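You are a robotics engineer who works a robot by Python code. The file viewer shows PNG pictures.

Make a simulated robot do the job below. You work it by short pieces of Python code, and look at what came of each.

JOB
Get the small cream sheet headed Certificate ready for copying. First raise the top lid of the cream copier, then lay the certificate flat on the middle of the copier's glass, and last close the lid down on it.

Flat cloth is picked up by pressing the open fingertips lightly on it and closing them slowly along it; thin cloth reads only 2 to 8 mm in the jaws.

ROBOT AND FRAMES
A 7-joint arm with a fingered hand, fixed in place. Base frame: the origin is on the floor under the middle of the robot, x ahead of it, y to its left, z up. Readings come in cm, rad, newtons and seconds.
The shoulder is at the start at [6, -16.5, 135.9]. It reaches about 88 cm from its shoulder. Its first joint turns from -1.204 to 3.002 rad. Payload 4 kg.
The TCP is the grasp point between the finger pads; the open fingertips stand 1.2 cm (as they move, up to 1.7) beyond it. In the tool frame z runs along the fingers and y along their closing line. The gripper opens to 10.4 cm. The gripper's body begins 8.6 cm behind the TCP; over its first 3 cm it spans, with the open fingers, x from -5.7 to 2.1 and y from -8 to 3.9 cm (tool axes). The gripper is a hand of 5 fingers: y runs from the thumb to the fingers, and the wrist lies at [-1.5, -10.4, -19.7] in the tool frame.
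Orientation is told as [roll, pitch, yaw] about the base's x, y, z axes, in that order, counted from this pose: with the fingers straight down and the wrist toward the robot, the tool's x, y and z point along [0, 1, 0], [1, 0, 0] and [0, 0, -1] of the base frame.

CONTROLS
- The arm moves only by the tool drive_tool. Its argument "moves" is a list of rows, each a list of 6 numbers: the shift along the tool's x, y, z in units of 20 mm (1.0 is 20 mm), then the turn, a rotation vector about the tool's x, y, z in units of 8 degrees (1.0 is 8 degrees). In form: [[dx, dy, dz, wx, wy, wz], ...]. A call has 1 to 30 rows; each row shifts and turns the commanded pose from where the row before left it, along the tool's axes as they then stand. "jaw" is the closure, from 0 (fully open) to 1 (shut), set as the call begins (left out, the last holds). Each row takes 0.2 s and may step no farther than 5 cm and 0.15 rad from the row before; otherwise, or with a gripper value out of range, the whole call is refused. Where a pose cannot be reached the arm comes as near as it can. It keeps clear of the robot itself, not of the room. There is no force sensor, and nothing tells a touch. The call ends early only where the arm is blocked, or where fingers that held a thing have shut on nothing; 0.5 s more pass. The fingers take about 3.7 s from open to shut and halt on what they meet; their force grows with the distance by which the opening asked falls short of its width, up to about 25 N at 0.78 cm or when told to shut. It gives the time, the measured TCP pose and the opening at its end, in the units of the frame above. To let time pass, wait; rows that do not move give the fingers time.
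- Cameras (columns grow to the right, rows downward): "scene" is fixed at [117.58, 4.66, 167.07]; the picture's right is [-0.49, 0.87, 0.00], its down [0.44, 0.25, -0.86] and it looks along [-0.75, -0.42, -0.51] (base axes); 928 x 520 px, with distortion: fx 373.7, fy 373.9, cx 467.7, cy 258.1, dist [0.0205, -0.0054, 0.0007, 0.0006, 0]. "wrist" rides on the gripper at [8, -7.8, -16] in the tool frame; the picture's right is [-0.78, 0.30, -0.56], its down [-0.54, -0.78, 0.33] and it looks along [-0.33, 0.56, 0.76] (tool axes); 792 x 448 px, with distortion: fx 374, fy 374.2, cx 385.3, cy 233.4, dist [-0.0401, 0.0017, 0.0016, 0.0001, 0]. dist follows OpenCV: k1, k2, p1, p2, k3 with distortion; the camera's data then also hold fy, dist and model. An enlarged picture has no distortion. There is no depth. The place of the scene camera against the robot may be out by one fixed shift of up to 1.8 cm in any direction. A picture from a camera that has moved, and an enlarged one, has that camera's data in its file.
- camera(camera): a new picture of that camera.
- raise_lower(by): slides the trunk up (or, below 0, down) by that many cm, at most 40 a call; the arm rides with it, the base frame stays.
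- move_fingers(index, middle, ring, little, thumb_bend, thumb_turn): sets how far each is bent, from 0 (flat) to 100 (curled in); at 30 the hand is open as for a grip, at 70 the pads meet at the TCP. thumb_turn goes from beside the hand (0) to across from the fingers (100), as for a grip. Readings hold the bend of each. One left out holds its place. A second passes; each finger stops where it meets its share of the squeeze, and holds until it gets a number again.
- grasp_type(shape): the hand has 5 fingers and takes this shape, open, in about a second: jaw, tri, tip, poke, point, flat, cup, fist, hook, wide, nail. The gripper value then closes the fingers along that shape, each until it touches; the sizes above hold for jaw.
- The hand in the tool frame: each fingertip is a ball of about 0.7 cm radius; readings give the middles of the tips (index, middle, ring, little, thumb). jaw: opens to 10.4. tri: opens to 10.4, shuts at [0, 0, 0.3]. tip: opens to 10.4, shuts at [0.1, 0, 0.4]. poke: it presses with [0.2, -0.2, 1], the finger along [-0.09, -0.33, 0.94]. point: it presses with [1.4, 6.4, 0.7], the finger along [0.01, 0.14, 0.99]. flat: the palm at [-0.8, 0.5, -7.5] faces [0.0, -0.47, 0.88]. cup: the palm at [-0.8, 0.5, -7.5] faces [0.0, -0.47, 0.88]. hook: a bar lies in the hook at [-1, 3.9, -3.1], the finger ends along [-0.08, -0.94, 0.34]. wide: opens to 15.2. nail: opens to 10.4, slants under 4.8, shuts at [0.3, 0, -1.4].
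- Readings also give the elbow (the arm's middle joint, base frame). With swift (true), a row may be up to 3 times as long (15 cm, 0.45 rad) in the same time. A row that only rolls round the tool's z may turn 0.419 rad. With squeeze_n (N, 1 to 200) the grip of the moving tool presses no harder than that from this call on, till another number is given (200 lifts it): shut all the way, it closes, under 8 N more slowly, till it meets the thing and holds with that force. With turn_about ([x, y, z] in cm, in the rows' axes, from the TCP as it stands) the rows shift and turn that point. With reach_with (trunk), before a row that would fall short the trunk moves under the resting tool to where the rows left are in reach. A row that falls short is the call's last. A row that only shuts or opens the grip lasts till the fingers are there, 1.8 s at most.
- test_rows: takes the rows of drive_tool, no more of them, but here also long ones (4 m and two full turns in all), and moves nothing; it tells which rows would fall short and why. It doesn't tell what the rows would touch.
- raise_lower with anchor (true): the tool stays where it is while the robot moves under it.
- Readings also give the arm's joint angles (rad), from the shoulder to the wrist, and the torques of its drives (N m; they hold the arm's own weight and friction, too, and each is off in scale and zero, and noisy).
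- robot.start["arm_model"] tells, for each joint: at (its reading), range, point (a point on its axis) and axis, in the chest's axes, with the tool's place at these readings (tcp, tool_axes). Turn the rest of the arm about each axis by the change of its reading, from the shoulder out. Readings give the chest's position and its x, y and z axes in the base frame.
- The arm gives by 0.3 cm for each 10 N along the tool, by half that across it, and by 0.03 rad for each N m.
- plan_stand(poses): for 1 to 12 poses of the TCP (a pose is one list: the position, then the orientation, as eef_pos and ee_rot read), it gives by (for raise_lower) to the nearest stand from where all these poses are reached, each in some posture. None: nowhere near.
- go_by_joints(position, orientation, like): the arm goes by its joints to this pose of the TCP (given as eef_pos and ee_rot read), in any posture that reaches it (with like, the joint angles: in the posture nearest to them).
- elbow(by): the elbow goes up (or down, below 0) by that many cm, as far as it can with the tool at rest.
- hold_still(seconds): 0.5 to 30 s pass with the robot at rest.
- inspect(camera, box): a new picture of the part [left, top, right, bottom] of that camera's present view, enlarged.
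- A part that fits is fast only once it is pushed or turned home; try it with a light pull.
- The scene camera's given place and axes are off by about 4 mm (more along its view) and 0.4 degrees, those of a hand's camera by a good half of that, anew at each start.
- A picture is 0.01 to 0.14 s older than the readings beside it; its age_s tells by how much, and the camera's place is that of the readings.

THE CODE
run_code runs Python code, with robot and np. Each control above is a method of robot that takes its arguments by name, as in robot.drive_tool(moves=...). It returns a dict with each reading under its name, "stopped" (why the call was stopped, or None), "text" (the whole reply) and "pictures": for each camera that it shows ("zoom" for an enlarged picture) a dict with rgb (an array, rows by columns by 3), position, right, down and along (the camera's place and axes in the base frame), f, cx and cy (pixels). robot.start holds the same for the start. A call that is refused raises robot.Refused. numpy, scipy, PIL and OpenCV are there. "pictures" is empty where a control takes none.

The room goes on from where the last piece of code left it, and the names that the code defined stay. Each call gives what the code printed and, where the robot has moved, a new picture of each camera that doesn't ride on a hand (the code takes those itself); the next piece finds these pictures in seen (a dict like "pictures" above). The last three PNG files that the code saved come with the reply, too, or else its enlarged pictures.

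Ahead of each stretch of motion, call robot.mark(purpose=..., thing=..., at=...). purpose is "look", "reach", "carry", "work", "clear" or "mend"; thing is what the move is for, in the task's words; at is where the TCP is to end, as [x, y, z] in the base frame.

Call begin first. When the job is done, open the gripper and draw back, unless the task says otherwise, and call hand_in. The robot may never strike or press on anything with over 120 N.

Request:
begin()

```text
The code runs in /workdir/runs/start0.
clock: 0.0
eef_pos: [43.79, -11.48, 149.27]
ee_rot: [0.002, 0.001, 0.0]
finger_gap: 10.36
shape: jaw
bend: [30.0, 30.0, 30.0, 30.0, 30.0, 97.0]
fingertips: [[0.59, 5.75, 0.28], [-1.03, 5.92, 0.35], [-2.8, 5.89, -0.01], [-4.31, 5.69, -1.89], [-0.01, -5.93, 0.2]]
joint angles: [2.267, 0.777, -1.321, 1.845, -1.459, 1.834, -2.054]
joint torques: [9.87, -4.0, 7.33, -4.88, -0.49, -0.44, -0.09]
elbow: [25.41, -38.92, 152.84]
trunk travel left (down, up): [-85.4, 5.6]
chest position: [0.31, -0.37, 135.85]
chest axes: [[1.0, 0.0, -0.002], [0.0, 1.0, 0.0026], [0.002, -0.0026, 1.0]]
at 0 s; pictures: scene
```

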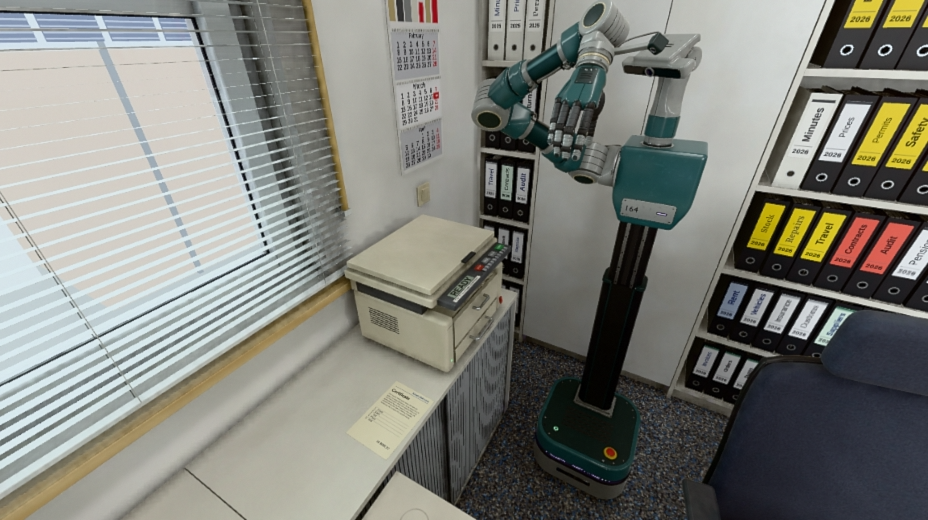

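```python
print(robot.start.keys())
for k,v in robot.start.items():
    if k not in('pictures',): print(k, v)
from PIL import Image
p=robot.start['pictures']['scene']
print({k:v for k,v in p.items() if k!='rgb'})
z1=robot.inspect(camera='scene',box=[330,200,530,380])
Image.fromarray(z1['pictures']['zoom']['rgb']).save('z1.png')
z2=robot.inspect(camera='scene',box=[320,360,480,480])
Image.fromarray(z2['pictures']['zoom']['rgb']).save('z2.png')
w=robot.camera(camera='wrist')
Image.fromarray(w['pictures']['wrist']['rgb']).save('w.png')
print({k:v for k,v in z1['pictures']['zoom'].items() if k!='rgb'}, z1['pictures']['zoom']['rgb'].shape)
print({k:v for k,v in w['pictures']['wrist'].items() if k!='rgb'})
```

```text
dict_keys(['stopped', 'text', 'clock', 'eef_pos', 'ee_rot', 'finger_gap', 'shape', 'bend', 'fingertips', 'joint angles', 'joint torques', 'elbow', 'trunk travel left (down, up)', 'chest position', 'chest axes', 'pictures', 'arm_model'])
stopped None
text clock: 0.0
eef_pos: [43.79, -11.48, 149.27]
ee_rot: [0.002, 0.001, 0.0]
finger_gap: 10.36
shape: jaw
bend: [30.0, 30.0, 30.0, 30.0, 30.0, 97.0]
fingertips: [[0.59, 5.75, 0.28], [-1.03, 5.92, 0.35], [-2.8, 5.89, -0.01], [-4.31, 5.69, -1.89], [-0.01, -5.93, 0.2]]
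joint angles: [2.267, 0.777, -1.321, 1.845, -1.459, 1.834, -2.054]
joint torques: [9.87, -4.0, 7.33, -4.88, -0.49, -0.44, -0.09]
elbow: [25.41, -38.92, 152.84]
trunk travel left (down, up): [-85.4, 5.6]
chest position: [0.31, -0.37, 135.85]
chest axes: [[1.0, 0.0, -0.002], [0.0, 1.0, 0.0026], [0.002, -0.0026, 1.0]]
clock 0.0
eef_pos [43.79, -11.48, 149.27]
ee_rot [0.002, 0.001, 0.0]
finger_gap 10.36
shape jaw
bend [30.0, 30.0, 30.0, 30.0, 30.0, 97.0]
fingertips [[0.59, 5.75, 0.28], [-1.03, 5.92, 0.35], [-2.8, 5.89, -0.01], [-4.31, 5.69, -1.89], [-0.01, -5.93, 0.2]]
joint angles [2.267, 0.777, -1.321, 1.845, -1.459, 1.834, -2.054]
joint torques [9.87, -4.0, 7.33, -4.88, -0.49, -0.44, -0.09]
elbow [25.41, -38.92, 152.84]
trunk travel left (down, up) [-85.4, 5.6]
chest position [0.31, -0.37, 135.85]
chest axes [[1.0, 0.0, -0.002], [0.0, 1.0, 0.0026], [0.002, -0.0026, 1.0]]
arm_model {'at': [2.26631, 0.77632, -1.32156, 1.84394, -1.45927, 1.83399, -2.0546], 'range': [[-1.15192, 2.96706], [-0.40143, 2.56563], [-2.56563, 2.56563], [0.03491, 2.51327], [-2.86234, 2.86234], [-2.00713, 2.00713], [-3.00197, 3.00197]], 'point': [[5.72, -9.15, 0.03], [5.72, -16.15, 0.04], [11.3, -23.28, 4.74], [25.04, -38.55, 16.94], [28.34, -30.75, 23.03], [32.72, -12.13, 33.4], [36.05, -12.14, 29.02]], 'axis': [[0.0, -1.0, 0.0026], [0.6424, -0.002, -0.7664], [0.5468, -0.6995, 0.4601], [-0.755, -0.1744, 0.6321], [0.201, 0.8561, 0.4762], [-0.7044, 0.4641, -0.5371], [0.6051, -0.0031, -0.7962]], 'slides': [False, False, False, False, False, False, False], 'tcp': [43.24, -10.7, 13.71], 'tool_axes': [[0.0009, 1.0, -0.0032], [1.0, -0.0009, 0.0041], [0.0041, -0.0032, -1.0]]}
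{'position': array([117.58,   4.66, 167.07]), 'right': array([-0.4896,  0.8719,  0.    ]), 'down': array([ 0.4442,  0.2494, -0.8605]), 'along': array([-0.7503, -0.4213, -0.5094]), 'f': 373.7, 'cx': 467.7, 'cy': 258.1, 'fy': 373.9, 'dist': array([ 0.0205, -0.0054,  0.0007,  0.0006,  0.    ]), 'model': 'radial', 'age_s': 0.026}
{'position': array([117.58,   4.66, 167.07]), 'right': array([-0.4896,  0.8719,  0.    ]), 'down': array([ 0.4442,  0.2494, -0.8605]), 'along': array([-0.7503, -0.4213, -0.5094]), 'f': 1078.9, 'cx': 572.4, 'cy': 167.6, 'age_s': 0.026} (518, 928, 3)
{'position': array([ 35.97,  -3.43, 165.19]), 'right': array([ 0.2948, -0.7774,  0.5557]), 'down': array([-0.7772, -0.5334, -0.3338]), 'along': array([ 0.5559, -0.3335, -0.7615]), 'f': 374.0, 'cx': 385.3, 'cy': 233.4, 'fy': 374.2, 'dist': array([-0.0401,  0.0017,  0.0016,  0.0001,  0.    ]), 'model': 'radial', 'age_s': 0.019}
at 0 s; pictures: z1.png, z2.png, w.png
```

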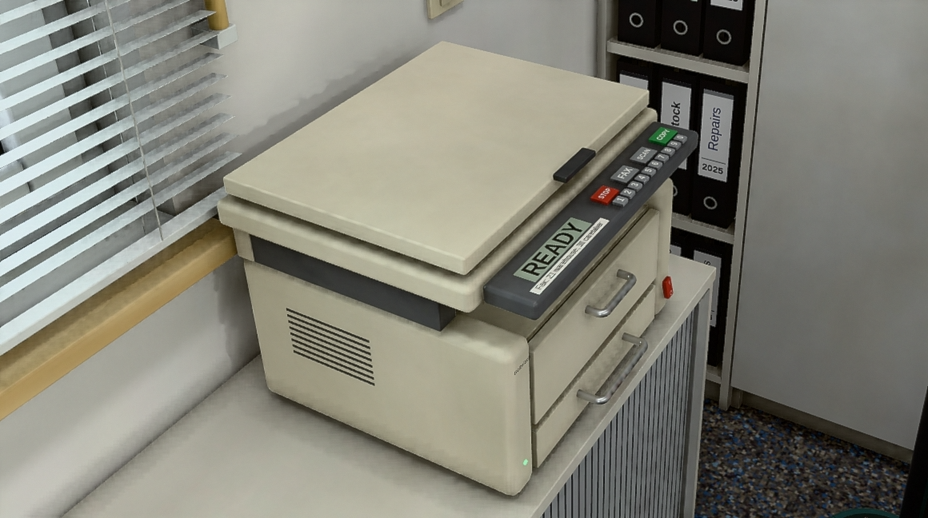

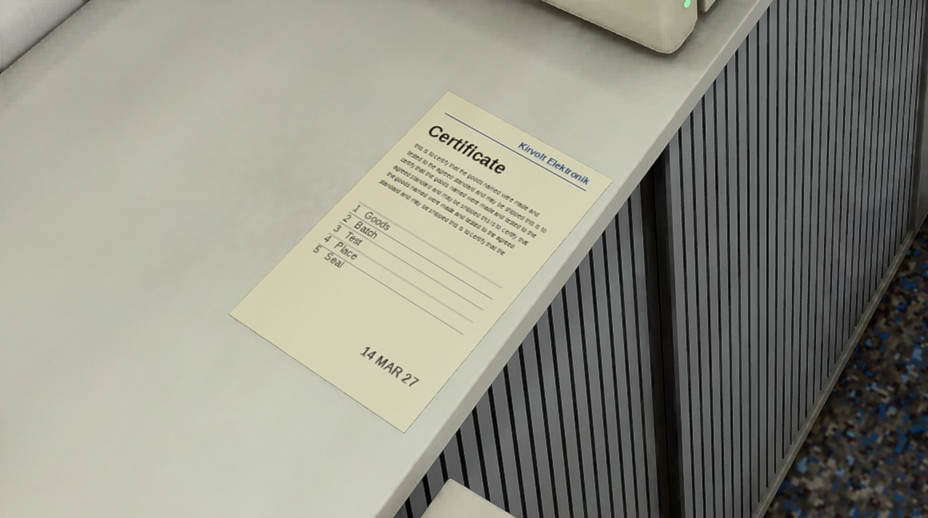

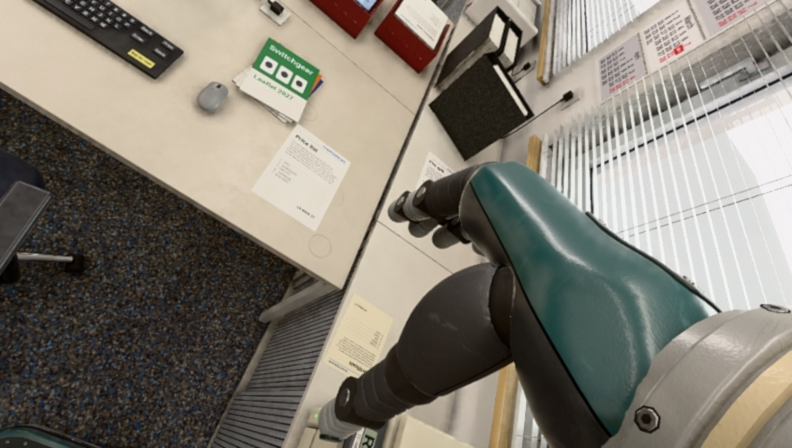

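```python
import cv2
def save(pic,name): Image.fromarray(pic['rgb']).save(name)
def ray(pic,u,v):
    fx=pic['f']; fy=pic.get('fy',fx)
    if 'dist' in pic and pic['dist'] is not None:
        K=np.array([[fx,0,pic['cx']],[0,fy,pic['cy']],[0,0,1]])
        x,y=cv2.undistortPoints(np.array([[[u,v]]],float),K,np.array(pic['dist'],float))[0,0]
    else:
        x=(u-pic['cx'])/fx; y=(v-pic['cy'])/fy
    d=x*np.array(pic['right'])+y*np.array(pic['down'])+np.array(pic['along'])
    return np.array(pic['position'],float), d/np.linalg.norm(d)
def onz(pic,u,v,z):
    o,d=ray(pic,u,v); return o+d*(z-o[2])/d[2]
def onplane(pic,u,v,p0,n):
    o,d=ray(pic,u,v); n=np.array(n,float); return o+d*np.dot(np.array(p0)-o,n)/np.dot(d,n)
def tri(*rs):
    A=np.zeros((3,3));b=np.zeros(3)
    for o,d in rs:
        M=np.eye(3)-np.outer(d,d);A+=M;b+=M@o
    p=np.linalg.solve(A,b)
    return p,[float(np.linalg.norm(np.cross(p-o,d))) for o,d in rs]
def proj(pic,P):
    P=np.array(P,float)-pic['position']
    x=P@pic['right']/(P@pic['along']); y=P@pic['down']/(P@pic['along'])
    if pic.get('dist') is not None:
        k1,k2,p1,p2,k3=pic['dist']; r2=x*x+y*y; f=1+k1*r2+k2*r2*r2+k3*r2**3
        x,y=x*f+2*p1*x*y+p2*(r2+2*x*x), y*f+p1*(r2+2*y*y)+2*p2*x*y
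    return np.array([pic['cx']+pic['f']*x, pic['cy']+pic.get('fy',pic['f'])*y])
def zoom(cam,box,name):
    z=robot.inspect(camera=cam,box=box)['pictures']['zoom']; save(z,name); return z
np.set_printoptions(precision=2,suppress=True)
S0=p; Z1=z1['pictures']['zoom']; Z2=z2['pictures']['zoom']; W0=w['pictures']['wrist']
WZ1=zoom('wrist',[270,270,470,448],'a.png')
Z3=zoom('scene',[420,230,520,310],'b.png')
Z4=zoom('scene',[335,240,450,325],'c.png')
print(WZ1['rgb'].shape, Z3['f'], WZ1['f'])
```

```text
(447, 792, 3) 2422.7 923.9
at 0 s; pictures: a.png, b.png, c.png
```

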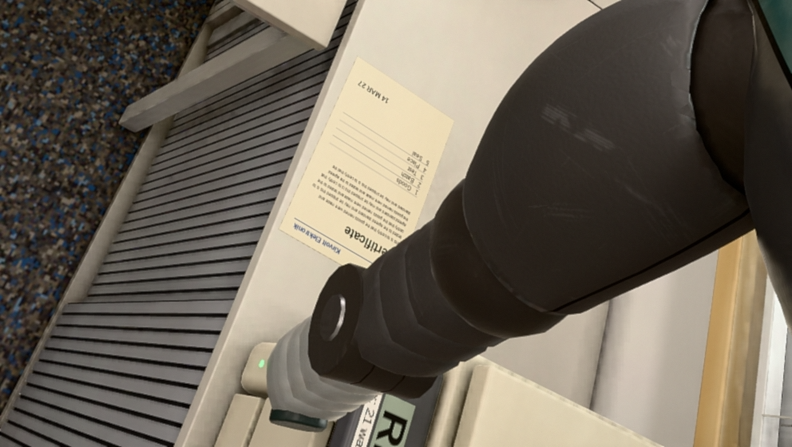

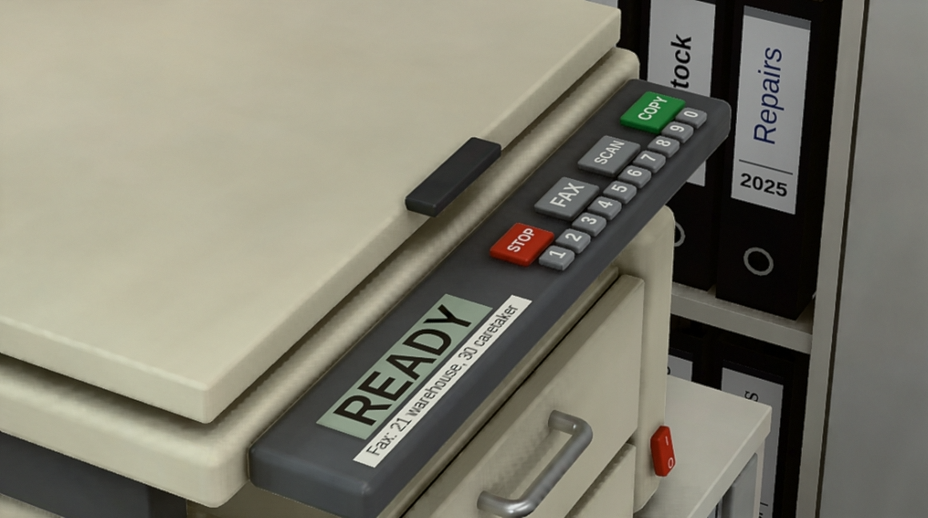

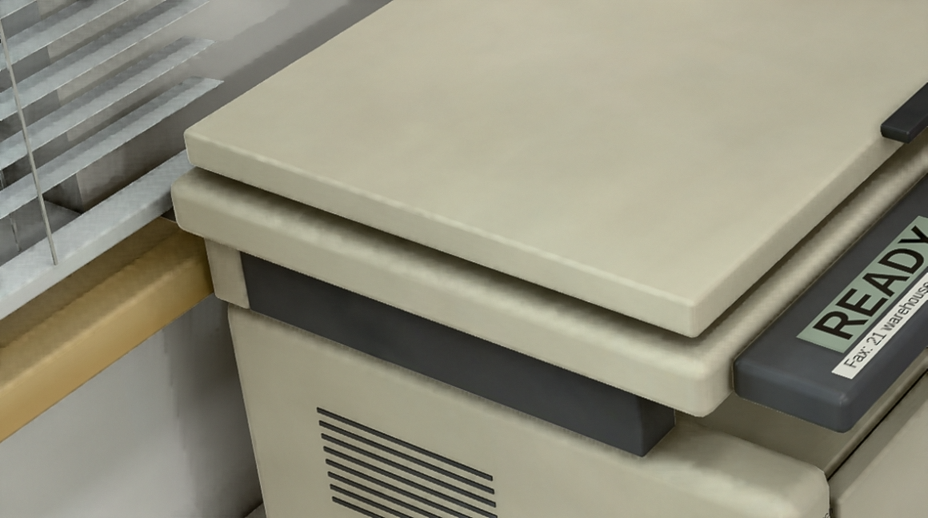

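```python
for n,a,b in [('BR',(404.5,432.5),(357.5,57)),('BL',(229.5,315),(453.5,121)),('TR',(612,179),(280,228)),('led',(687,3),(262,363))]:
    print(n,tri(ray(Z2,*a),ray(WZ1,*b)))
print('lid corner',tri(ray(Z4,694,304),ray(WZ1,487,362)))
print('desk corner',tri(ray(Z2,450,479),ray(WZ1,326,49)))
for z in (78,79,80):
    print(z,[onz(Z2,*a,z) for a in [(404.5,432.5),(229.5,315),(448,92),(612,179)]])
```

```text
BR (array([ 78.88, -40.74,  74.48]), [0.035067929017907805, 0.03506792901791632])
BL (array([ 78.23, -55.35,  74.25]), [0.02828478647371726, 0.028284786473743807])
TR (array([ 58.3 , -39.8 ,  74.63]), [0.17267579061576604, 0.1726757906157431])
led (array([ 45.96, -41.25,  79.27]), [0.21203339573317664, 0.21203339573315724])
lid corner (array([ 48.64, -45.75, 106.44]), [0.24879802711420715, 0.24879802711421595])
desk corner (array([ 78.81, -37.7 ,  72.2 ]), [0.05401704735722544, 0.05401704735721903])
78 [array([ 80.35, -39.06,  78.  ]), array([ 79.82, -52.96,  78.  ]), array([ 59.99, -52.22,  78.  ]), array([ 60.43, -38.36,  78.  ])]
79 [array([ 80.76, -38.57,  79.  ]), array([ 80.24, -52.31,  79.  ]), array([ 60.64, -51.58,  79.  ]), array([ 61.07, -37.88,  79.  ])]
80 [array([ 81.18, -38.07,  80.  ]), array([ 80.67, -51.67,  80.  ]), array([ 61.28, -50.94,  80.  ]), array([ 61.72, -37.4 ,  80.  ])]
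at 0 s; pictures: none, as the robot has not moved
```

```python
for z in (73,74.4):
    c=[onz(Z2,*a,z) for a in [(404.5,432.5),(229.5,315),(448,92),(612,179)]]
    print(z,c,[round(np.linalg.norm(c[i]-c[(i+1)%4]),2) for i in range(4)])
    print(' edge',onz(Z2,757,0,z),onz(Z2,375,517,z), 'copier foot',onz(Z1,515,497,z),onz(Z1,268,390,z))
for z in (105,106.4):
    c=[onz(Z1,*a,z) for a in [(464,261),(223,178),(443,41),(649,91)]]
    print(z,c,[round(np.linalg.norm(c[i]-c[(i+1)%4]),2) for i in range(4)])
    print(' tab',[onz(Z3,*a,z+0.3) for a in [(406,198),(434,206),(501,145),(473,137)]])
from scipy.spatial.transform import Rotation as Rot
R0=np.array([[0,1,0],[1,0,0],[0,0,-1]],float).T
def Rof(rpy): return Rot.from_euler('xyz',rpy).as_matrix()@R0
def rpyof(R): return Rot.from_matrix(R@R0.T).as_euler('xyz')
st=robot.start
R=Rof(st['ee_rot']); P=np.array(st['eef_pos'])
Z5=zoom('scene',[520,80,640,180],'a.png')
im=Z5['rgb'].copy()
for t in st['fingertips']:
    q=P+R@np.array(t); uv=proj(Z5,q); print(q,uv); cv2.circle(im,tuple(int(round(x)) for x in uv),3,(255,0,0),-1)
Image.fromarray(im).save('a.png')
Z6=zoom('scene',[450,0,730,240],'b.png')
```

```text
73 [array([ 78.25, -41.51,  73.  ]), array([ 77.7, -56.2,  73. ]), array([ 56.76, -55.41,  73.  ]), array([ 57.22, -40.78,  73.  ])] [np.float64(14.7), np.float64(20.95), np.float64(14.64), np.float64(21.04)]
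 edge [ 37.87 -40.2   73.  ] [ 82.93 -39.75  73.  ] copier foot [ 45.86 -43.04  73.  ] [ 46.27 -79.7   73.  ]
74.4 [array([ 78.84, -40.82,  74.4 ]), array([ 78.29, -55.29,  74.4 ]), array([ 57.66, -54.52,  74.4 ]), array([ 58.12, -40.1 ,  74.4 ])] [np.float64(14.48), np.float64(20.64), np.float64(14.42), np.float64(20.73)]
 edge [ 39.06 -39.54  74.4 ] [ 83.45 -39.09  74.4 ] copier foot [ 46.93 -42.33  74.4 ] [ 47.33 -78.44  74.4 ]
105 [array([ 47.14, -47.14, 105.  ]), array([ 47.15, -79.42, 105.  ]), array([  4.56, -79.71, 105.  ]), array([  4.52, -47.55, 105.  ])] [np.float64(32.28), np.float64(42.59), np.float64(32.15), np.float64(42.62)]
 tab [array([ 28.98, -47.54, 105.3 ]), array([ 28.97, -45.95, 105.3 ]), array([ 22.02, -45.94, 105.3 ]), array([ 22. , -47.6, 105.3])]
106.4 [array([ 48.73, -45.97, 106.4 ]), array([ 48.73, -77.52, 106.4 ]), array([  7.11, -77.8 , 106.4 ]), array([  7.07, -46.37, 106.4 ])] [np.float64(31.55), np.float64(41.63), np.float64(31.43), np.float64(41.66)]
 tab [array([ 30.99, -46.35, 106.7 ]), array([ 30.98, -44.8 , 106.7 ]), array([ 24.19, -44.79, 106.7 ]), array([ 24.16, -46.41, 106.7 ])]
[ 49.54 -10.89 148.99] [457.64 383.14]
[ 49.71 -12.51 148.91] [409.43 380.23]
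[ 49.68 -14.28 149.27] [361.13 363.12]
[ 49.48 -15.79 151.15] [327.25 302.04]
[ 37.86 -11.49 149.08] [522.91 308.02]
at 0 s; pictures: a.png, b.png
```

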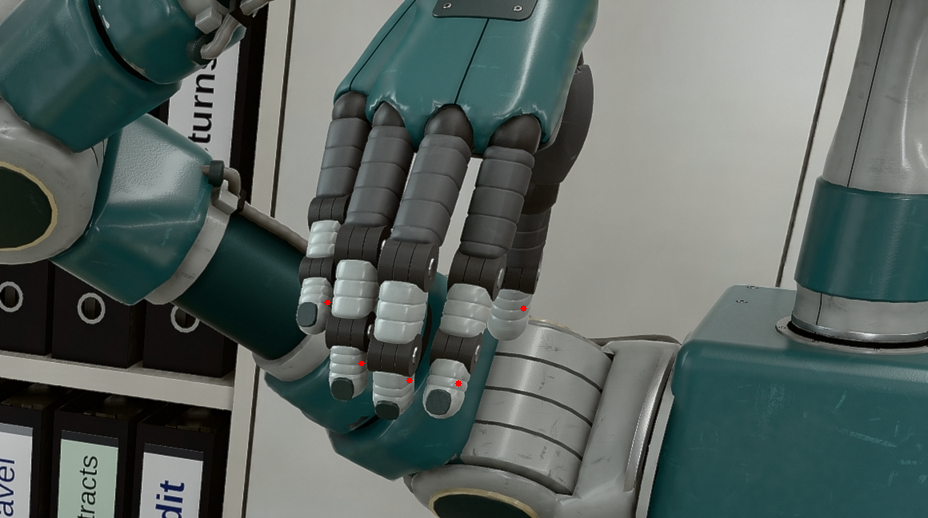

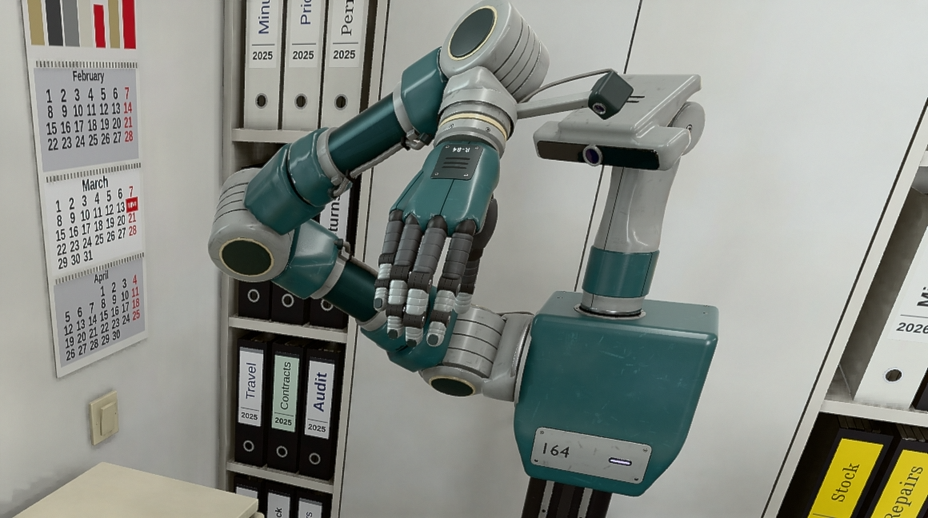

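```python
Z7=zoom('scene',[440,235,500,285],'a.png')
print(Z7['f'])
Z8=zoom('scene',[300,100,520,300],'b.png')
Z9=zoom('scene',[320,245,390,305],'c.png')
zt=105.6
c=onz(Z3,209,391,zt); print('lid corner',c)
X=[1,0,0]
for n,a in [('lid bottom',(207,424)),]:
    print(n,onplane(Z3,*a,c,X))
for dx in (0.5,1,1.5):
  for n,a in [('scan top',(222,462)),('scan bot',(215,507))]:
    print(dx,n,onplane(Z3,*a,c+[dx,0,0],X))
  print('scan back top',onplane(Z4,173,185,c+[dx,0,0],X))
print('lid back',onplane(Z4,185,131,c,X),onplane(Z4,189,164,c,X))
for dx in (-2,-1,0):
  for n,a in [('panel rear top',(251,449)),('panel front top',(368,486))]:
    print(dx,n,onplane(Z3,*a,c+[dx,0,0],X))
print('board back',onz(Z1,60,517,73.7),onz(Z1,262,352,73.7))
```

```text
3881.0
lid corner [ 47.69 -46.56 105.6 ]
lid bottom [ 47.69 -46.77 103.75]
0.5 scan top [ 48.19 -45.72 102.39]
0.5 scan bot [ 48.19 -46.25  99.69]
scan back top [ 48.19 -79.75 102.21]
1 scan top [ 48.69 -45.36 102.86]
1 scan bot [ 48.69 -45.89 100.18]
scan back top [ 48.69 -79.14 102.67]
1.5 scan top [ 49.19 -45.   103.32]
1.5 scan bot [ 49.19 -45.52 100.67]
scan back top [ 49.19 -78.54 103.14]
lid back [ 47.69 -78.63 105.61] [ 47.69 -78.8  103.53]
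-2 panel rear top [ 45.69 -45.9  101.4 ]
-2 panel front top [ 45.69 -39.78 101.64]
-1 panel rear top [ 46.69 -45.2  102.31]
-1 panel front top [ 46.69 -39.16 102.55]
0 panel rear top [ 47.69 -44.49 103.22]
0 panel front top [ 47.69 -38.54 103.46]
board back [ 73.28 -84.75  73.7 ] [ 41.7  -84.88  73.7 ]
at 0 s; pictures: a.png, b.png, c.png
```

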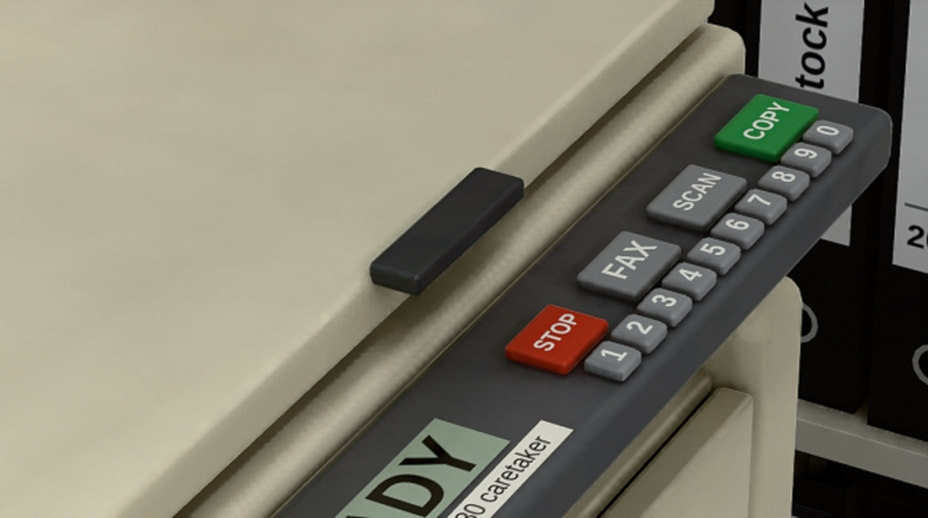

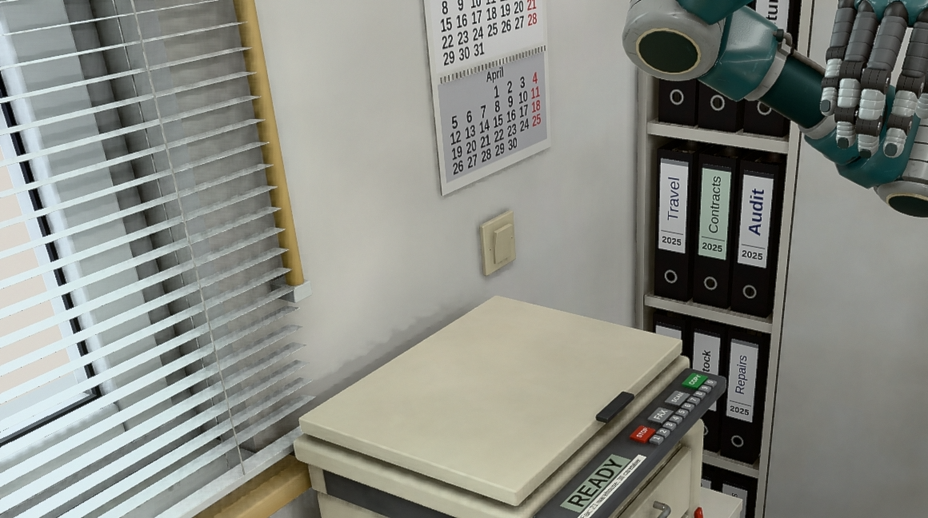

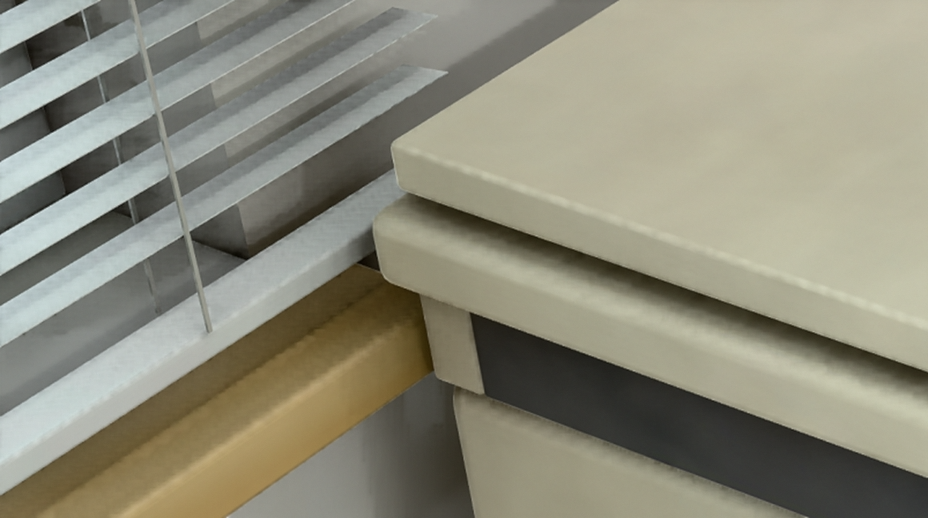

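```python
from scipy.optimize import least_squares
AM=robot.start['arm_model']
qa=np.array(AM['at']); PT=np.array(AM['point']); AX=np.array(AM['axis']); AX/=np.linalg.norm(AX,axis=1)[:,None]
RNG=np.array(AM['range'])
CA=np.array(st['chest axes']).T; CP=np.array(st['chest position'])
def fk(q,dz=0):
    R=np.eye(3); t=np.zeros(3); pts=[]
    for i in range(7):
        pts.append(R@PT[i]+t)
        Ri=Rot.from_rotvec(AX[i]*(q[i]-qa[i])).as_matrix()
        t=t+R@(PT[i]-Ri@PT[i]); R=R@Ri
    o=CP+[0,0,dz]
    return o+CA@(R@np.array(AM['tcp'])+t), CA@R@np.array(AM['tool_axes']).T, np.array([o+CA@x for x in pts])
def Rpu(th,psi=0):
    th=np.radians(th);psi=np.radians(psi)
    h=np.array([np.sin(psi),-np.cos(psi),0]);Zv=np.array([0,0,1.])
    z=np.cos(th)*h-np.sin(th)*Zv; y=-np.sin(th)*h-np.cos(th)*Zv
    return np.array([np.cross(y,z),y,z]).T
def Rpd(th,psi=0): return Rpu(th,psi)@np.diag([-1,-1,1])
def ik(P,R,q0,dz=0,w=0.02):
    def f(q):
        p,r,_=fk(q,dz)
        return np.r_[p-P,30*Rot.from_matrix(r@R.T).as_rotvec(),w*(q-q0)]
    s=least_squares(f,np.clip(q0,RNG[:,0]+.031,RNG[:,1]-.031),bounds=(RNG[:,0]+.03,RNG[:,1]-.03))
    return s.x,np.linalg.norm(s.fun[:6])
print(fk(qa))
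tip=np.array([-0.25,5.85,0.33])
rng=np.random.default_rng(0)
def sols(P,R,dz,n=14):
    out=[]
    for i in range(n):
        q0=qa if i==0 else rng.uniform(RNG[:,0],RNG[:,1])
        q,e=ik(P,R,q0,dz)
        if e<0.1: out.append((np.abs(q-qa).sum(),q,fk(q,dz)[2][3]))
    out.sort(key=lambda x:x[0]); return out
for dz in (0,-20):
  for psi in (0,15):
    R=Rpu(20,psi); P=np.array([26.5,-45.7,104.3])-R@tip
    print('dz',dz,'psi',psi,P,rpyof(R), robot.plan_stand(poses=[list(P)+list(rpyof(R))])['text'])
    for s in sols(P,R,dz)[:5]: print('  ',round(s[0],1),s[1],s[2])
```

```text
(array([ 43.58, -11.11, 149.45]), array([[ 0.,  1.,  0.],
       [ 1., -0., -0.],
       [-0.,  0., -1.]]), array([[  6.03,  -9.52, 135.84],
       [  6.03, -16.52, 135.84],
       [ 11.62, -23.66, 140.51],
       [ 25.38, -38.96, 152.64],
       [ 28.7 , -31.18, 158.74],
       [ 33.1 , -12.59, 169.15],
       [ 36.42, -12.59, 164.77]]))
dz 0 psi 0 [ 26.25 -47.39 109.91] [0.   1.22 1.57] by: 0.0
   8.2 [ 2.27  0.11  2.54  2.37 -2.74  0.33 -2.41] [ 32.93 -21.45 156.14]
   8.2 [ 2.27  0.11  2.54  2.37 -2.74  0.33 -2.41] [ 32.93 -21.45 156.14]
   10.7 [-0.58  1.11  0.43  2.37 -2.51  1.98  1.97] [ -0.41 -47.33 122.82]
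   10.7 [-0.58  1.11  0.43  2.37 -2.51  1.98  1.97] [ -0.41 -47.33 122.82]
   11.1 [-0.78  1.25  0.54  2.37 -2.4   1.87  2.11] [  0.41 -49.14 127.78]
dz 0 psi 15 [ 26.7  -47.4  109.91] [0.   1.22 1.83] by: 0.0
   8.3 [ 1.65  1.85 -2.04  2.46 -2.43  1.58  2.01] [ -1.69 -49.67 134.31]
   11.1 [ 2.09 -0.04  2.38  2.45  2.8   0.58 -1.81] [ 36.3  -16.47 151.46]
   11.3 [ 1.95 -0.18  2.27  2.45  2.6   0.67 -1.49] [ 37.9  -12.04 146.99]
   11.7 [ 2.36  0.29  2.54  2.46  0.26 -0.57  0.48] [ 29.83 -27.46 157.62]
   11.8 [-0.68  0.94  0.57  2.45  0.51 -1.87 -1.54] [ -4.68 -44.66 119.91]
dz -20 psi 0 [ 26.25 -47.39 109.91] [0.   1.22 1.57] by: 0.0
   8.3 [ 0.84  1.85 -0.53  2.36 -1.71  1.98  2.07] [  0.84 -49.48 122.76]
   9.4 [ 0.4   2.3  -0.38  2.36 -1.53  1.47  2.09] [ -0.89 -42.44 136.85]
   9.6 [ 2.63 -0.37  2.13  2.36 -2.54 -0.4  -2.85] [ 22.71  -5.75 143.52]
   11.5 [ 0.84  1.85 -0.53  2.36  1.43 -1.98 -1.08] [  0.86 -49.48 122.76]
   11.5 [ 0.84  1.85 -0.53  2.36  1.43 -1.98 -1.08] [  0.86 -49.48 122.76]
dz -20 psi 15 [ 26.7  -47.4  109.91] [0.   1.22 1.83] by: 0.0
   7.2 [ 1.41  1.85 -0.98  2.44 -1.79  1.98  1.76] [ -1.59 -49.64 118.22]
   7.2 [ 1.41  1.85 -0.98  2.44 -1.79  1.98  1.76] [ -1.59 -49.64 118.22]
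   8.6 [ 0.74  2.16 -0.55  2.44 -1.65  1.56  1.83] [ -4.88 -45.35 130.36]
   9.5 [ 1.39 -0.29  0.97  2.44  1.68  1.65 -0.75] [ 38.78  -8.42 111.12]
   9.6 [ 1.54 -0.37  1.09  2.44  1.63  1.48 -0.76] [ 38.37  -5.82 115.75]
at 0 s; pictures: scene
```

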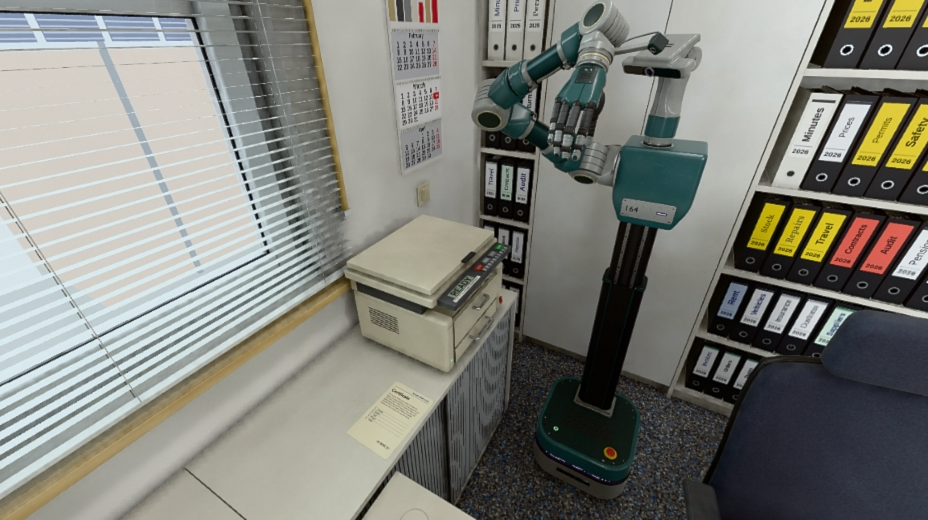

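```python
SH=PT[1].copy(); WR=PT[5].copy(); TA=np.array(AM['tool_axes']).T
u_,s_,vt_=np.linalg.svd(TA); TA=u_@vt_
WT=TA.T@(WR-np.array(AM['tcp']))
def rv(a,t): return Rot.from_rotvec(np.array(a)*t).as_matrix()
q4s=np.linspace(0.25,2.513,400)
w4=np.array([PT[3]+rv(AX[3],q-qa[3])@(WR-PT[3])-SH for q in q4s]); d4=np.linalg.norm(w4,axis=1)
print(WT,d4.max(),d4.min(),q4s[d4.argmax()])
def ang(k,a,b):
    a=a-k*(k@a); b=b-k*(k@b); return np.arctan2(k@np.cross(a,b),a@b)
def dec3(R,a,b,c):
    t=R@c; out=[]
    # a.(Rb c)=a.t
    A=a@(c-b*(b@c)); B=a@np.cross(b,c); C=a@t-(a@b)*(b@c)
    n=np.hypot(A,B)
    if abs(C)>n: return out
    for s in (1,-1):
        t2=np.arctan2(B,A)+s*np.arccos(C/n)
        t1=ang(a,rv(b,t2)@c,t)
        R3=(rv(a,t1)@rv(b,t2)).T@R
        out.append(np.array([t1,t2,ang(c,b,R3@b)]))
    return out
wrap=lambda x:(x+np.pi)%(2*np.pi)-np.pi
def allik(P,R,dz,n=36):
    Rc=CA.T@R; w=CA.T@(P+R@WT-CP-[0,0,dz])-SH; d=np.linalg.norm(w)
    if d>d4[0] or d<d4[-1]: return []
    q4=np.interp(d,d4[::-1],q4s[::-1]); R4=rv(AX[3],q4-qa[3]); w0=PT[3]+R4@(WR-PT[3])-SH
    Rb=Rot.align_vectors([w],[w0])[0].as_matrix(); out=[]
    for s in np.arange(n)*2*np.pi/n:
        Rs=rv(w/d,s)@Rb
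        for a in dec3(Rs,*AX[:3]):
            a=wrap(a+qa[:3])
            if np.any(a<RNG[:3,0]) or np.any(a>RNG[:3,1]): continue
            for b in dec3((Rs@R4).T@Rc@TA.T,*AX[4:]):
                b=wrap(b+qa[4:])
                if np.any(b<RNG[4:,0]) or np.any(b>RNG[4:,1]): continue
                q=np.r_[a,q4,b]
                out.append((q,CP+[0,0,dz]+CA@(SH+Rs@(PT[3]-SH)),min((q-RNG[:,0]).min(),(RNG[:,1]-q).min())))
    return out
def show(P,R,dz,k=4,qr=None):
    qr=qa if qr is None else qr
    s=allik(P,R,dz); s=[x for x in s if x[2]>0.05]
    s.sort(key=lambda x:np.linalg.norm(x[0]-qr))
    print('  n',len(s),'wrist',P+R@WT)
    for x in s[:k]: print('    ',x[0],x[1],round(x[2],2))
for dz in (5,-10):
  for th,psi in ((20,0),(20,-20),(20,-35)):
    R=Rpu(th,psi); P=np.array([26.5,-45.7,104.3])-R@tip
    print('PU',dz,th,psi); show(P,R,dz,3)
  for th,psi in ((55,0),(70,0),(70,-25)):
    R=Rpd(th,psi); P=np.array([26.5,-45.7,104.3])-R@[0,-3,0.8]
    print('PD',dz,th,psi); show(P,R,dz,3)
```

```text
[ -1.5  -10.44 -19.73] 65.99258722620264 24.288855933859676 0.25
PU 5 20 0
  n 34 wrist [ 27.75 -32.42 126.47]
     [ 1.88  1.68 -2.42  2.31  0.74 -1.6  -0.78] [  4.25 -50.47 138.7 ] 0.15
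     [ 1.88  1.68 -2.42  2.31 -2.4   1.6   2.36] [  4.25 -50.47 138.7 ] 0.15
     [ 0.27 -0.3   0.89  2.31 -0.72 -1.64 -2.81] [ 16.16  -7.81 109.5 ] 0.1
PU 5 20 -20
  n 24 wrist [ 32.22 -33.65 126.47]
     [ 0.39 -0.28  0.88  2.17 -0.96 -1.69 -2.51] [ 19.79  -8.67 110.67] 0.12
     [ 0.28 -0.18  0.77  2.17 -0.87 -1.82 -2.41] [ 16.62 -11.92 108.79] 0.19
     [ 0.18 -0.06  0.67  2.17 -0.76 -1.93 -2.3 ] [ 13.58 -15.6  107.63] 0.07
PU 5 20 -35
  n 27 wrist [ 35.14 -35.54 126.47]
     [ 1.67 -0.29  2.15  2.05 -1.8  -0.54 -2.44] [ 39.02  -8.26 142.86] 0.11
     [ 1.79 -0.21  2.27  2.05 -1.98 -0.4  -2.33] [ 39.13 -11.   146.71] 0.19
     [ 1.89 -0.11  2.39  2.05 -2.31 -0.27 -2.08] [ 38.72 -14.23 150.15] 0.18
PD 5 55 0
  n 16 wrist [ 25.   -27.83 116.85]
     [-0.32 -0.08  0.46  2.23  2.11  1.3  -2.05] [ -2.94 -14.82 108.01] 0.28
     [-0.38  0.06  0.37  2.23  2.16  1.43 -1.96] [ -4.84 -19.4  108.68] 0.28
     [-0.25 -0.21  0.55  2.23  2.07  1.16 -2.13] [ -0.45 -10.48 107.94] 0.19
PD 5 70 0
  n 37 wrist [ 25.   -31.69 121.05]
     [-0.54  1.63 -0.3   2.28 -2.71  1.78 -0.53] [  8.33 -50.51 140.94] 0.15
     [-0.79  1.78 -0.13  2.28 -2.62  1.71 -0.38] [ 12.19 -49.86 144.15] 0.24
     [-0.93  1.47  0.18  2.28 -2.81  1.84 -0.68] [  4.72 -50.39 137.39] 0.05
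PD 5 70 -25
  n 18 wrist [ 31.06 -32.37 121.05]
     [ 1.54  1.45 -2.25  2.13 -2.29  1.94 -0.29] [ 11.64 -50.09 139.39] 0.07
     [-1.02  1.96  0.14  2.13 -2.09  1.69 -0.1 ] [ 18.29 -47.88 146.04] 0.13
     [-0.99  2.11  0.02  2.13 -2.01  1.55 -0.03] [ 21.74 -45.72 148.67] 0.16
PU -10 20 0
  n 27 wrist [ 27.75 -32.42 126.47]
     [ 1.58  1.77 -1.56  2.43 -2.03  1.92  2.13] [  1.1  -50.23 125.8 ] 0.08
     [ 0.91  1.83 -0.97  2.43 -1.96  1.77  2.2 ] [  1.23 -49.85 131.04] 0.09
     [ 0.93 -0.32  0.99  2.43  1.92  1.67 -0.22] [ 33.02  -7.37 107.17] 0.08
PU -10 20 -20
  n 22 wrist [ 32.22 -33.65 126.47]
     [ 2.23 -0.32  2.17  2.28 -2.26 -0.4  -2.58] [ 32.72  -7.48 144.97] 0.08
     [ 2.35 -0.22  2.28  2.28 -2.68 -0.29 -2.21] [ 30.69 -10.45 148.54] 0.18
     [ 0.82 -0.21  0.85  2.28 -1.35 -1.81 -2.93] [ 31.55 -10.77 104.02] 0.07
PU -10 20 -35
  n 24 wrist [ 35.14 -35.54 126.47]
     [ 2.07 -0.34  2.04  2.16 -2.34 -0.64 -2.27] [ 35.07  -6.86 140.8 ] 0.06
     [ 1.13 -0.35  1.12  2.16 -1.63 -1.52 -2.68] [ 35.87  -6.58 112.73] 0.05
     [ 2.21 -0.26  2.17  2.16 -2.59 -0.54 -2.04] [ 33.43  -9.25 144.74] 0.14
PD -10 55 0
  n 0 wrist [ 25.   -27.83 116.85]
PD -10 70 0
  n 0 wrist [ 25.   -31.69 121.05]
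PD -10 70 -25
  n 23 wrist [ 31.06 -32.37 121.05]
     [-0.13  2.02 -0.31  2.32 -1.9   1.87 -0.37] [  9.83 -47.35 139.82] 0.14
     [-0.23  2.17 -0.31  2.32 -1.83  1.71 -0.32] [ 12.12 -44.89 143.69] 0.19
     [-0.31  2.32 -0.33  2.32 -1.77  1.55 -0.28] [ 14.67 -41.84 146.92] 0.19
at 0 s; pictures: none, as the robot has not moved
```

```python
def fam(P,R,dz,lab):
    s=[x for x in allik(P,R,dz,48) if x[2]>0.05]
    print(lab,'dz',dz,'wrist',P+R@WT,'n',len(s))
    groups={}
    for x in s: groups.setdefault((x[0][2]>0,x[0][5]>0,x[0][4]>0,x[0][6]>0),[]).append(x)
    for k in sorted(groups):
        x=max(groups[k],key=lambda x:x[2]); print('     ',len(groups[k]),x[0],x[1],round(x[2],2))
for psi in (0,-20):
    R=Rpu(35,psi); fam(np.array([26.5,-72,136])-R@tip,R,0,'PU top %d'%psi)
for dz in (-35,-48):
  for psi in (0,15):
    R=Rpu(35,psi); fam(np.array([67,-44,74.4])-R@[0,-6,.2],R,dz,'PU drag %d'%psi)
    R=Rpu(10,psi); fam(np.array([67,-37.5,73.7]),R,dz,'PU pinch %d'%psi)
for dz in (0,-20):
    R=Rpu(50,10); fam(np.array([26.5,-56,104]),R,dz,'PU lay')
print()
R=Rpd(55,0); fam(np.array([26.5,-74,136]),R,0,'PD top')
for dz in (-45,-60):
    R=Rpd(30,15); fam(np.array([67,-44,74.4])-R@tip,R,dz,'PD drag')
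    R=Rpd(15,15); fam(np.array([67,-37.5,73.7]),R,dz,'PD pinch')
for dz in (0,-20):
    R=Rpd(55,10); fam(np.array([26.5,-56,104]),R,dz,'PD lay')
```

```text
02  0.11  0.63 -0.83 -1.6  -1.71] [ 36.57 -17.47  85.78] 0.41
      1 [ 1.6  -0.14  2.46  0.63 -0.07  1.06  1.7 ] [ 39.9  -12.95 100.13] 0.1
      18 [1.05 0.02 0.11 0.63 2.31 1.6  1.43] [ 36.57 -17.47  85.78] 0.41
PU drag 15 dz -35 wrist [ 64.89 -30.3   89.47] n 71
      1 [ 0.95  0.27 -0.04  0.87 -0.09 -1.69 -2.03] [ 33.81 -25.44  83.25] 0.31
      17 [ 1.46  0.64 -1.76  0.87  1.34 -1.32 -1.52] [ 34.2  -35.35  97.26] 0.69
      14 [ 1.46  0.64 -1.76  0.87 -1.8   1.32  1.62] [ 34.2  -35.35  97.26] 0.69
      20 [ 1.01  0.01  0.55  0.87 -0.7  -1.59 -2.29] [ 35.76 -17.95  84.26] 0.41
      19 [1.01 0.01 0.55 0.87 2.44 1.59 0.85] [ 35.76 -17.95  84.26] 0.41
PU pinch 15 dz -35 wrist [ 63.89 -20.1   87.41] n 49
      5 [ 0.85  0.12 -0.09  1.02 -0.57 -1.63 -1.95] [ 32.7  -20.33  79.99] 0.38
      13 [ 1.49  0.54 -1.88  1.02  0.96 -1.47 -1.19] [ 36.09 -32.25  97.77] 0.54
      10 [ 1.49  0.54 -1.88  1.02 -2.18  1.47  1.96] [ 36.09 -32.25  97.77] 0.54
      3 [ 0.85  0.12 -0.09  1.02  2.57  1.63  1.19] [ 32.7  -20.33  79.99] 0.29
      8 [ 0.85  0.06  0.02  1.02 -0.69 -1.59 -2.  ] [ 32.78 -18.45  79.83] 0.42
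      10 [0.85 0.06 0.02 1.02 2.46 1.59 1.14] [ 32.78 -18.45  79.83] 0.41
PU drag 0 dz -48 wrist [ 68.5  -30.22  89.47] n 71
      1 [ 1.28  0.26 -0.11  0.63 -0.13 -1.85 -1.83] [ 38.16 -25.1   80.46] 0.15
      17 [ 1.75  0.49 -2.07  0.63  1.69 -1.49 -1.46] [ 36.57 -30.95  92.25] 0.5
      14 [ 1.75  0.49 -2.07  0.63 -1.46  1.49  1.68] [ 36.57 -30.95  92.25] 0.5
      20 [ 1.77 -0.04  2.16  0.63 -2.45 -1.27 -1.99] [ 39.63 -16.85  93.43] 0.36
      19 [ 1.77 -0.04  2.16  0.63  0.69  1.27  1.15] [ 39.63 -16.85  93.43] 0.36
PU pinch 0 dz -48 wrist [ 68.5  -19.88  87.41] n 68
      5 [ 1.19  0.1  -0.11  0.78 -0.64 -1.86 -1.84] [ 38.17 -19.7   77.01] 0.15
      13 [ 1.77  0.38 -2.14  0.78  1.35 -1.62 -1.21] [ 37.87 -27.49  93.01] 0.39
      10 [ 1.77  0.38 -2.14  0.78 -1.79  1.62  1.93] [ 37.87 -27.49  93.01] 0.39
      3 [ 1.19  0.1  -0.11  0.78  2.5   1.86  1.3 ] [ 38.17 -19.7   77.01] 0.15
      17 [ 1.21 -0.09  0.38  0.78 -1.15 -1.7  -1.97] [ 38.48 -14.21  77.71] 0.31
      1 [ 1.87 -0.18  2.5   0.78 -0.1   1.13  1.58] [ 38.74 -11.72  96.08] 0.06
      19 [ 1.21 -0.09  0.38  0.78  1.99  1.7   1.17] [ 38.48 -14.21  77.71] 0.31
PU drag 15 dz -48 wrist [ 64.89 -30.3   89.47] n 71
      1 [ 1.13  0.31 -0.11  0.96 -0.05 -1.94 -2.07] [ 36.15 -26.79  75.68] 0.06
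      16 [ 1.8   0.65 -2.03  0.96  1.59 -1.42 -1.55] [ 33.55 -35.79  93.48] 0.53
      14 [ 1.8   0.65 -2.03  0.96 -1.55  1.42  1.59] [ 33.55 -35.79  93.48] 0.53
      21 [ 1.28 -0.11  0.82  0.96 -1.09 -1.68 -2.49] [ 38.98 -14.27  79.47] 0.29
      19 [ 1.28 -0.11  0.82  0.96  2.05  1.68  0.66] [ 38.98 -14.27  79.47] 0.29
PU pinch 15 dz -48 wrist [ 63.89 -20.1   87.41] n 47
      5 [ 1.02  0.09 -0.03  1.13 -0.65 -1.81 -2.16] [ 35.91 -19.57  71.76] 0.19
      13 [ 1.84  0.54 -2.12  1.13  1.23 -1.52 -1.25] [ 35.28 -32.54  94.79] 0.44
      10 [ 1.84  0.54 -2.12  1.13 -1.91  1.52  1.9 ] [ 35.28 -32.54  94.79] 0.44
      3 [ 1.02  0.09 -0.03  1.13  2.49  1.81  0.99] [ 35.91 -19.57  71.76] 0.19
      7 [ 1.03 -0.04  0.19  1.13 -0.89 -1.71 -2.26] [ 36.17 -15.43  71.99] 0.29
      9 [ 1.03 -0.04  0.19  1.13  2.25  1.71  0.88] [ 36.17 -15.43  71.99] 0.29
PU lay dz 0 wrist [ 27.17 -51.13 125.82] n 85
      17 [ 0.5   1.93 -1.14  1.9   1.66 -0.9  -1.71] [  1.77 -48.98 145.27] 0.62
      18 [ 0.5   1.93 -1.14  1.9  -1.49  0.9   1.43] [  1.77 -48.98 145.27] 0.62
      1 [-0.67  2.47 -0.81  1.9   0.31  0.3   0.11] [ 23.1  -38.81 155.14] 0.1
      15 [ 1.73  0.2   1.98  1.9  -1.55 -1.06  2.46] [ 38.73 -24.97 140.32] 0.54
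      8 [-0.79  1.04  0.84  1.9   1.16 -1.65 -1.83] [ -4.49 -46.54 123.64] 0.36
      9 [-0.79  1.04  0.84  1.9  -1.98  1.65  1.31] [ -4.49 -46.54 123.64] 0.36
      16 [ 1.73  0.2   1.98  1.9   1.59  1.06 -0.68] [ 38.73 -24.97 140.32] 0.58
      1 [2.47 0.67 2.33 1.9  0.31 0.3  0.11] [ 23.1  -38.81 155.14] 0.23
PU lay dz -20 wrist [ 27.17 -51.13 125.82] n 45
      10 [ 0.8   2.1  -0.84  1.9   1.87 -1.47 -1.82] [ -4.5  -46.59 127.9 ] 0.46
      10 [ 0.8   2.1  -0.84  1.9  -1.27  1.47  1.32] [ -4.5  -46.59 127.9 ] 0.46
      10 [ 1.81  0.08  1.43  1.9  -1.81 -1.56  2.54] [ 38.72 -21.26 124.19] 0.44
      1 [ 2.91  0.35  2.16  1.9  -0.01  0.78  0.38] [ 14.45 -29.77 146.07] 0.06
      12 [ 2.43  0.13  1.86  1.9   0.78  0.99 -0.28] [ 28.38 -22.79 140.77] 0.53
      2 [2.72 0.25 2.05 1.9  0.35 0.81 0.08] [ 20.21 -26.51 145.16] 0.25

PD top dz 0 wrist [ 25.   -54.13 146.17] n 77
      15 [ 1.1   2.05 -1.01  1.83  0.57 -1.45  1.45] [ -6.22 -47.41 143.35] 0.51
      11 [ 0.78  2.17 -0.9   1.83 -2.45  1.32 -1.51] [ -5.68 -45.44 149.53] 0.39
      17 [ 0.99  0.53  0.96  1.83 -0.72 -1.29 -0.23] [ 30.49 -35.03 121.02] 0.68
      7 [ 0.69  0.71  0.88  1.83 -0.54 -1.48  0.04] [ 22.8  -39.86 117.55] 0.53
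      1 [ 2.48  0.22  1.83  1.83  0.28 -0.24 -2.76] [ 26.65 -25.9  161.28] 0.24
      7 [-0.79  1.2   1.39  1.83  0.19 -1.65  0.96] [ -1.08 -48.96 128.25] 0.36
      3 [ 2.67  0.29  1.95  1.83 -2.4   0.35 -0.26] [ 21.16 -27.88 164.17] 0.29
      1 [ 2.58  0.25  1.89  1.83 -2.58  0.29  0.01] [ 23.98 -26.81 162.91] 0.28
      1 [ 0.47  0.84  0.87  1.83  2.75  1.57 -2.91] [ 17.03 -42.86 117.24] 0.09
      14 [1.66 0.22 1.31 1.83 2.2  0.72 2.33] [ 38.59 -25.9  139.39] 0.62
PD drag dz -45 wrist [ 59.19 -19.68  70.32] n 45
      13 [ 0.64  0.2  -0.21  1.18 -1.37 -1.41  1.37] [ 27.68 -22.88  65.31] 0.6
      5 [ 1.6   0.49 -2.36  1.18  0.47 -1.87  2.26] [ 36.8  -31.13  90.21] 0.14
      3 [ 1.6   0.49 -2.36  1.18 -2.67  1.87 -0.88] [ 36.8  -31.13  90.21] 0.14
      10 [ 0.64  0.2  -0.21  1.18  1.77  1.41 -1.77] [ 27.68 -22.88  65.31] 0.6
      7 [ 0.63  0.06  0.01  1.18 -1.58 -1.26  1.36] [ 27.66 -18.58  64.6 ] 0.46
      7 [ 0.63  0.06  0.01  1.18  1.56  1.26 -1.79] [ 27.66 -18.58  64.6 ] 0.46
PD pinch dz -45 wrist [ 59.92 -16.87  68.72] n 32
      11 [ 0.66  0.15 -0.25  1.11 -1.66 -1.41  1.46] [ 28.31 -21.21  65.5 ] 0.55
      11 [ 0.66  0.15 -0.25  1.11  1.48  1.41 -1.68] [ 28.31 -21.21  65.5 ] 0.55
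      5 [ 0.65 -0.05  0.09  1.11 -2.01 -1.21  1.52] [ 28.13 -15.13  64.94] 0.36
      5 [ 0.65 -0.05  0.09  1.11  1.13  1.21 -1.62] [ 28.13 -15.13  64.94] 0.36
PD drag dz -60 wrist [ 59.19 -19.68  70.32] n 39
      11 [ 0.81  0.2  -0.16  1.38 -1.3  -1.4   1.  ] [ 31.62 -22.97  54.29] 0.6
      3 [ 1.92  0.57 -2.36  1.38  0.49 -1.9   2.05] [ 34.13 -33.67  84.61] 0.11
      3 [ 1.92  0.57 -2.36  1.38 -2.65  1.9  -1.09] [ 34.13 -33.67  84.61] 0.11
      10 [ 0.81  0.2  -0.16  1.38  1.84  1.4  -2.14] [ 31.62 -22.97  54.29] 0.6
      6 [ 0.8   0.04  0.05  1.38 -1.49 -1.23  0.97] [ 31.85 -17.95  53.66] 0.44
      6 [ 0.8   0.04  0.05  1.38  1.65  1.23 -2.17] [ 31.85 -17.95  53.66] 0.44
PD pinch dz -60 wrist [ 59.92 -16.87  68.72] n 30
      10 [ 0.83  0.24 -0.32  1.33 -1.47 -1.4   1.1 ] [ 31.86 -23.94  54.9 ] 0.61
      10 [ 0.83  0.24 -0.32  1.33  1.67  1.4  -2.05] [ 31.86 -23.94  54.9 ] 0.61
      5 [ 0.8   0.01  0.    1.33 -1.78 -1.15  1.11] [ 31.72 -16.74  53.46] 0.41
      5 [ 0.8   0.01  0.    1.33  1.37  1.15 -2.03] [ 31.72 -16.74  53.46] 0.41
PD lay dz 0 wrist [ 21.57 -36.7  114.17] n 60
      2 [ 1.24  1.72 -2.14  2.2  -0.01 -1.73  2.41] [  2.42 -50.4  135.93] 0.28
      1 [-1.08  2.36 -0.42  2.2   0.48 -1.48 -2.95] [ 27.63 -41.09 145.35] 0.05
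      4 [-0.24  1.75 -0.8   2.2   0.13 -1.71  2.65] [  8.53 -50.22 140.16] 0.3
      1 [-0.93  2.15 -0.4   2.2  -2.76  1.59 -0.02] [ 21.58 -45.4  145.03] 0.11
      2 [-1.01  2.25 -0.41  2.2  -2.71  1.54  0.09] [ 24.69 -43.38 145.38] 0.14
      18 [-0.78  0.73  0.43  2.2  -0.45 -1.53  1.6 ] [-10.23 -39.74 116.93] 0.31
      8 [ 1.37 -0.14  2.24  2.2   0.56 -0.82 -1.83] [ 38.98 -13.46 127.76] 0.27
      1 [ 2.9   1.39  2.34  2.2   0.13 -1.71  2.65] [  8.53 -50.22 140.16] 0.07
      8 [ 1.37 -0.14  2.24  2.2  -2.58  0.82  1.31] [ 38.98 -13.46 127.76] 0.27
      15 [-0.53  0.33  0.57  2.2   2.55  1.28 -1.96] [ -8.7  -28.48 107.54] 0.31
PD lay dz -20 wrist [ 21.57 -36.7  114.17] n 0
at 0 s; pictures: none, as the robot has not moved
```

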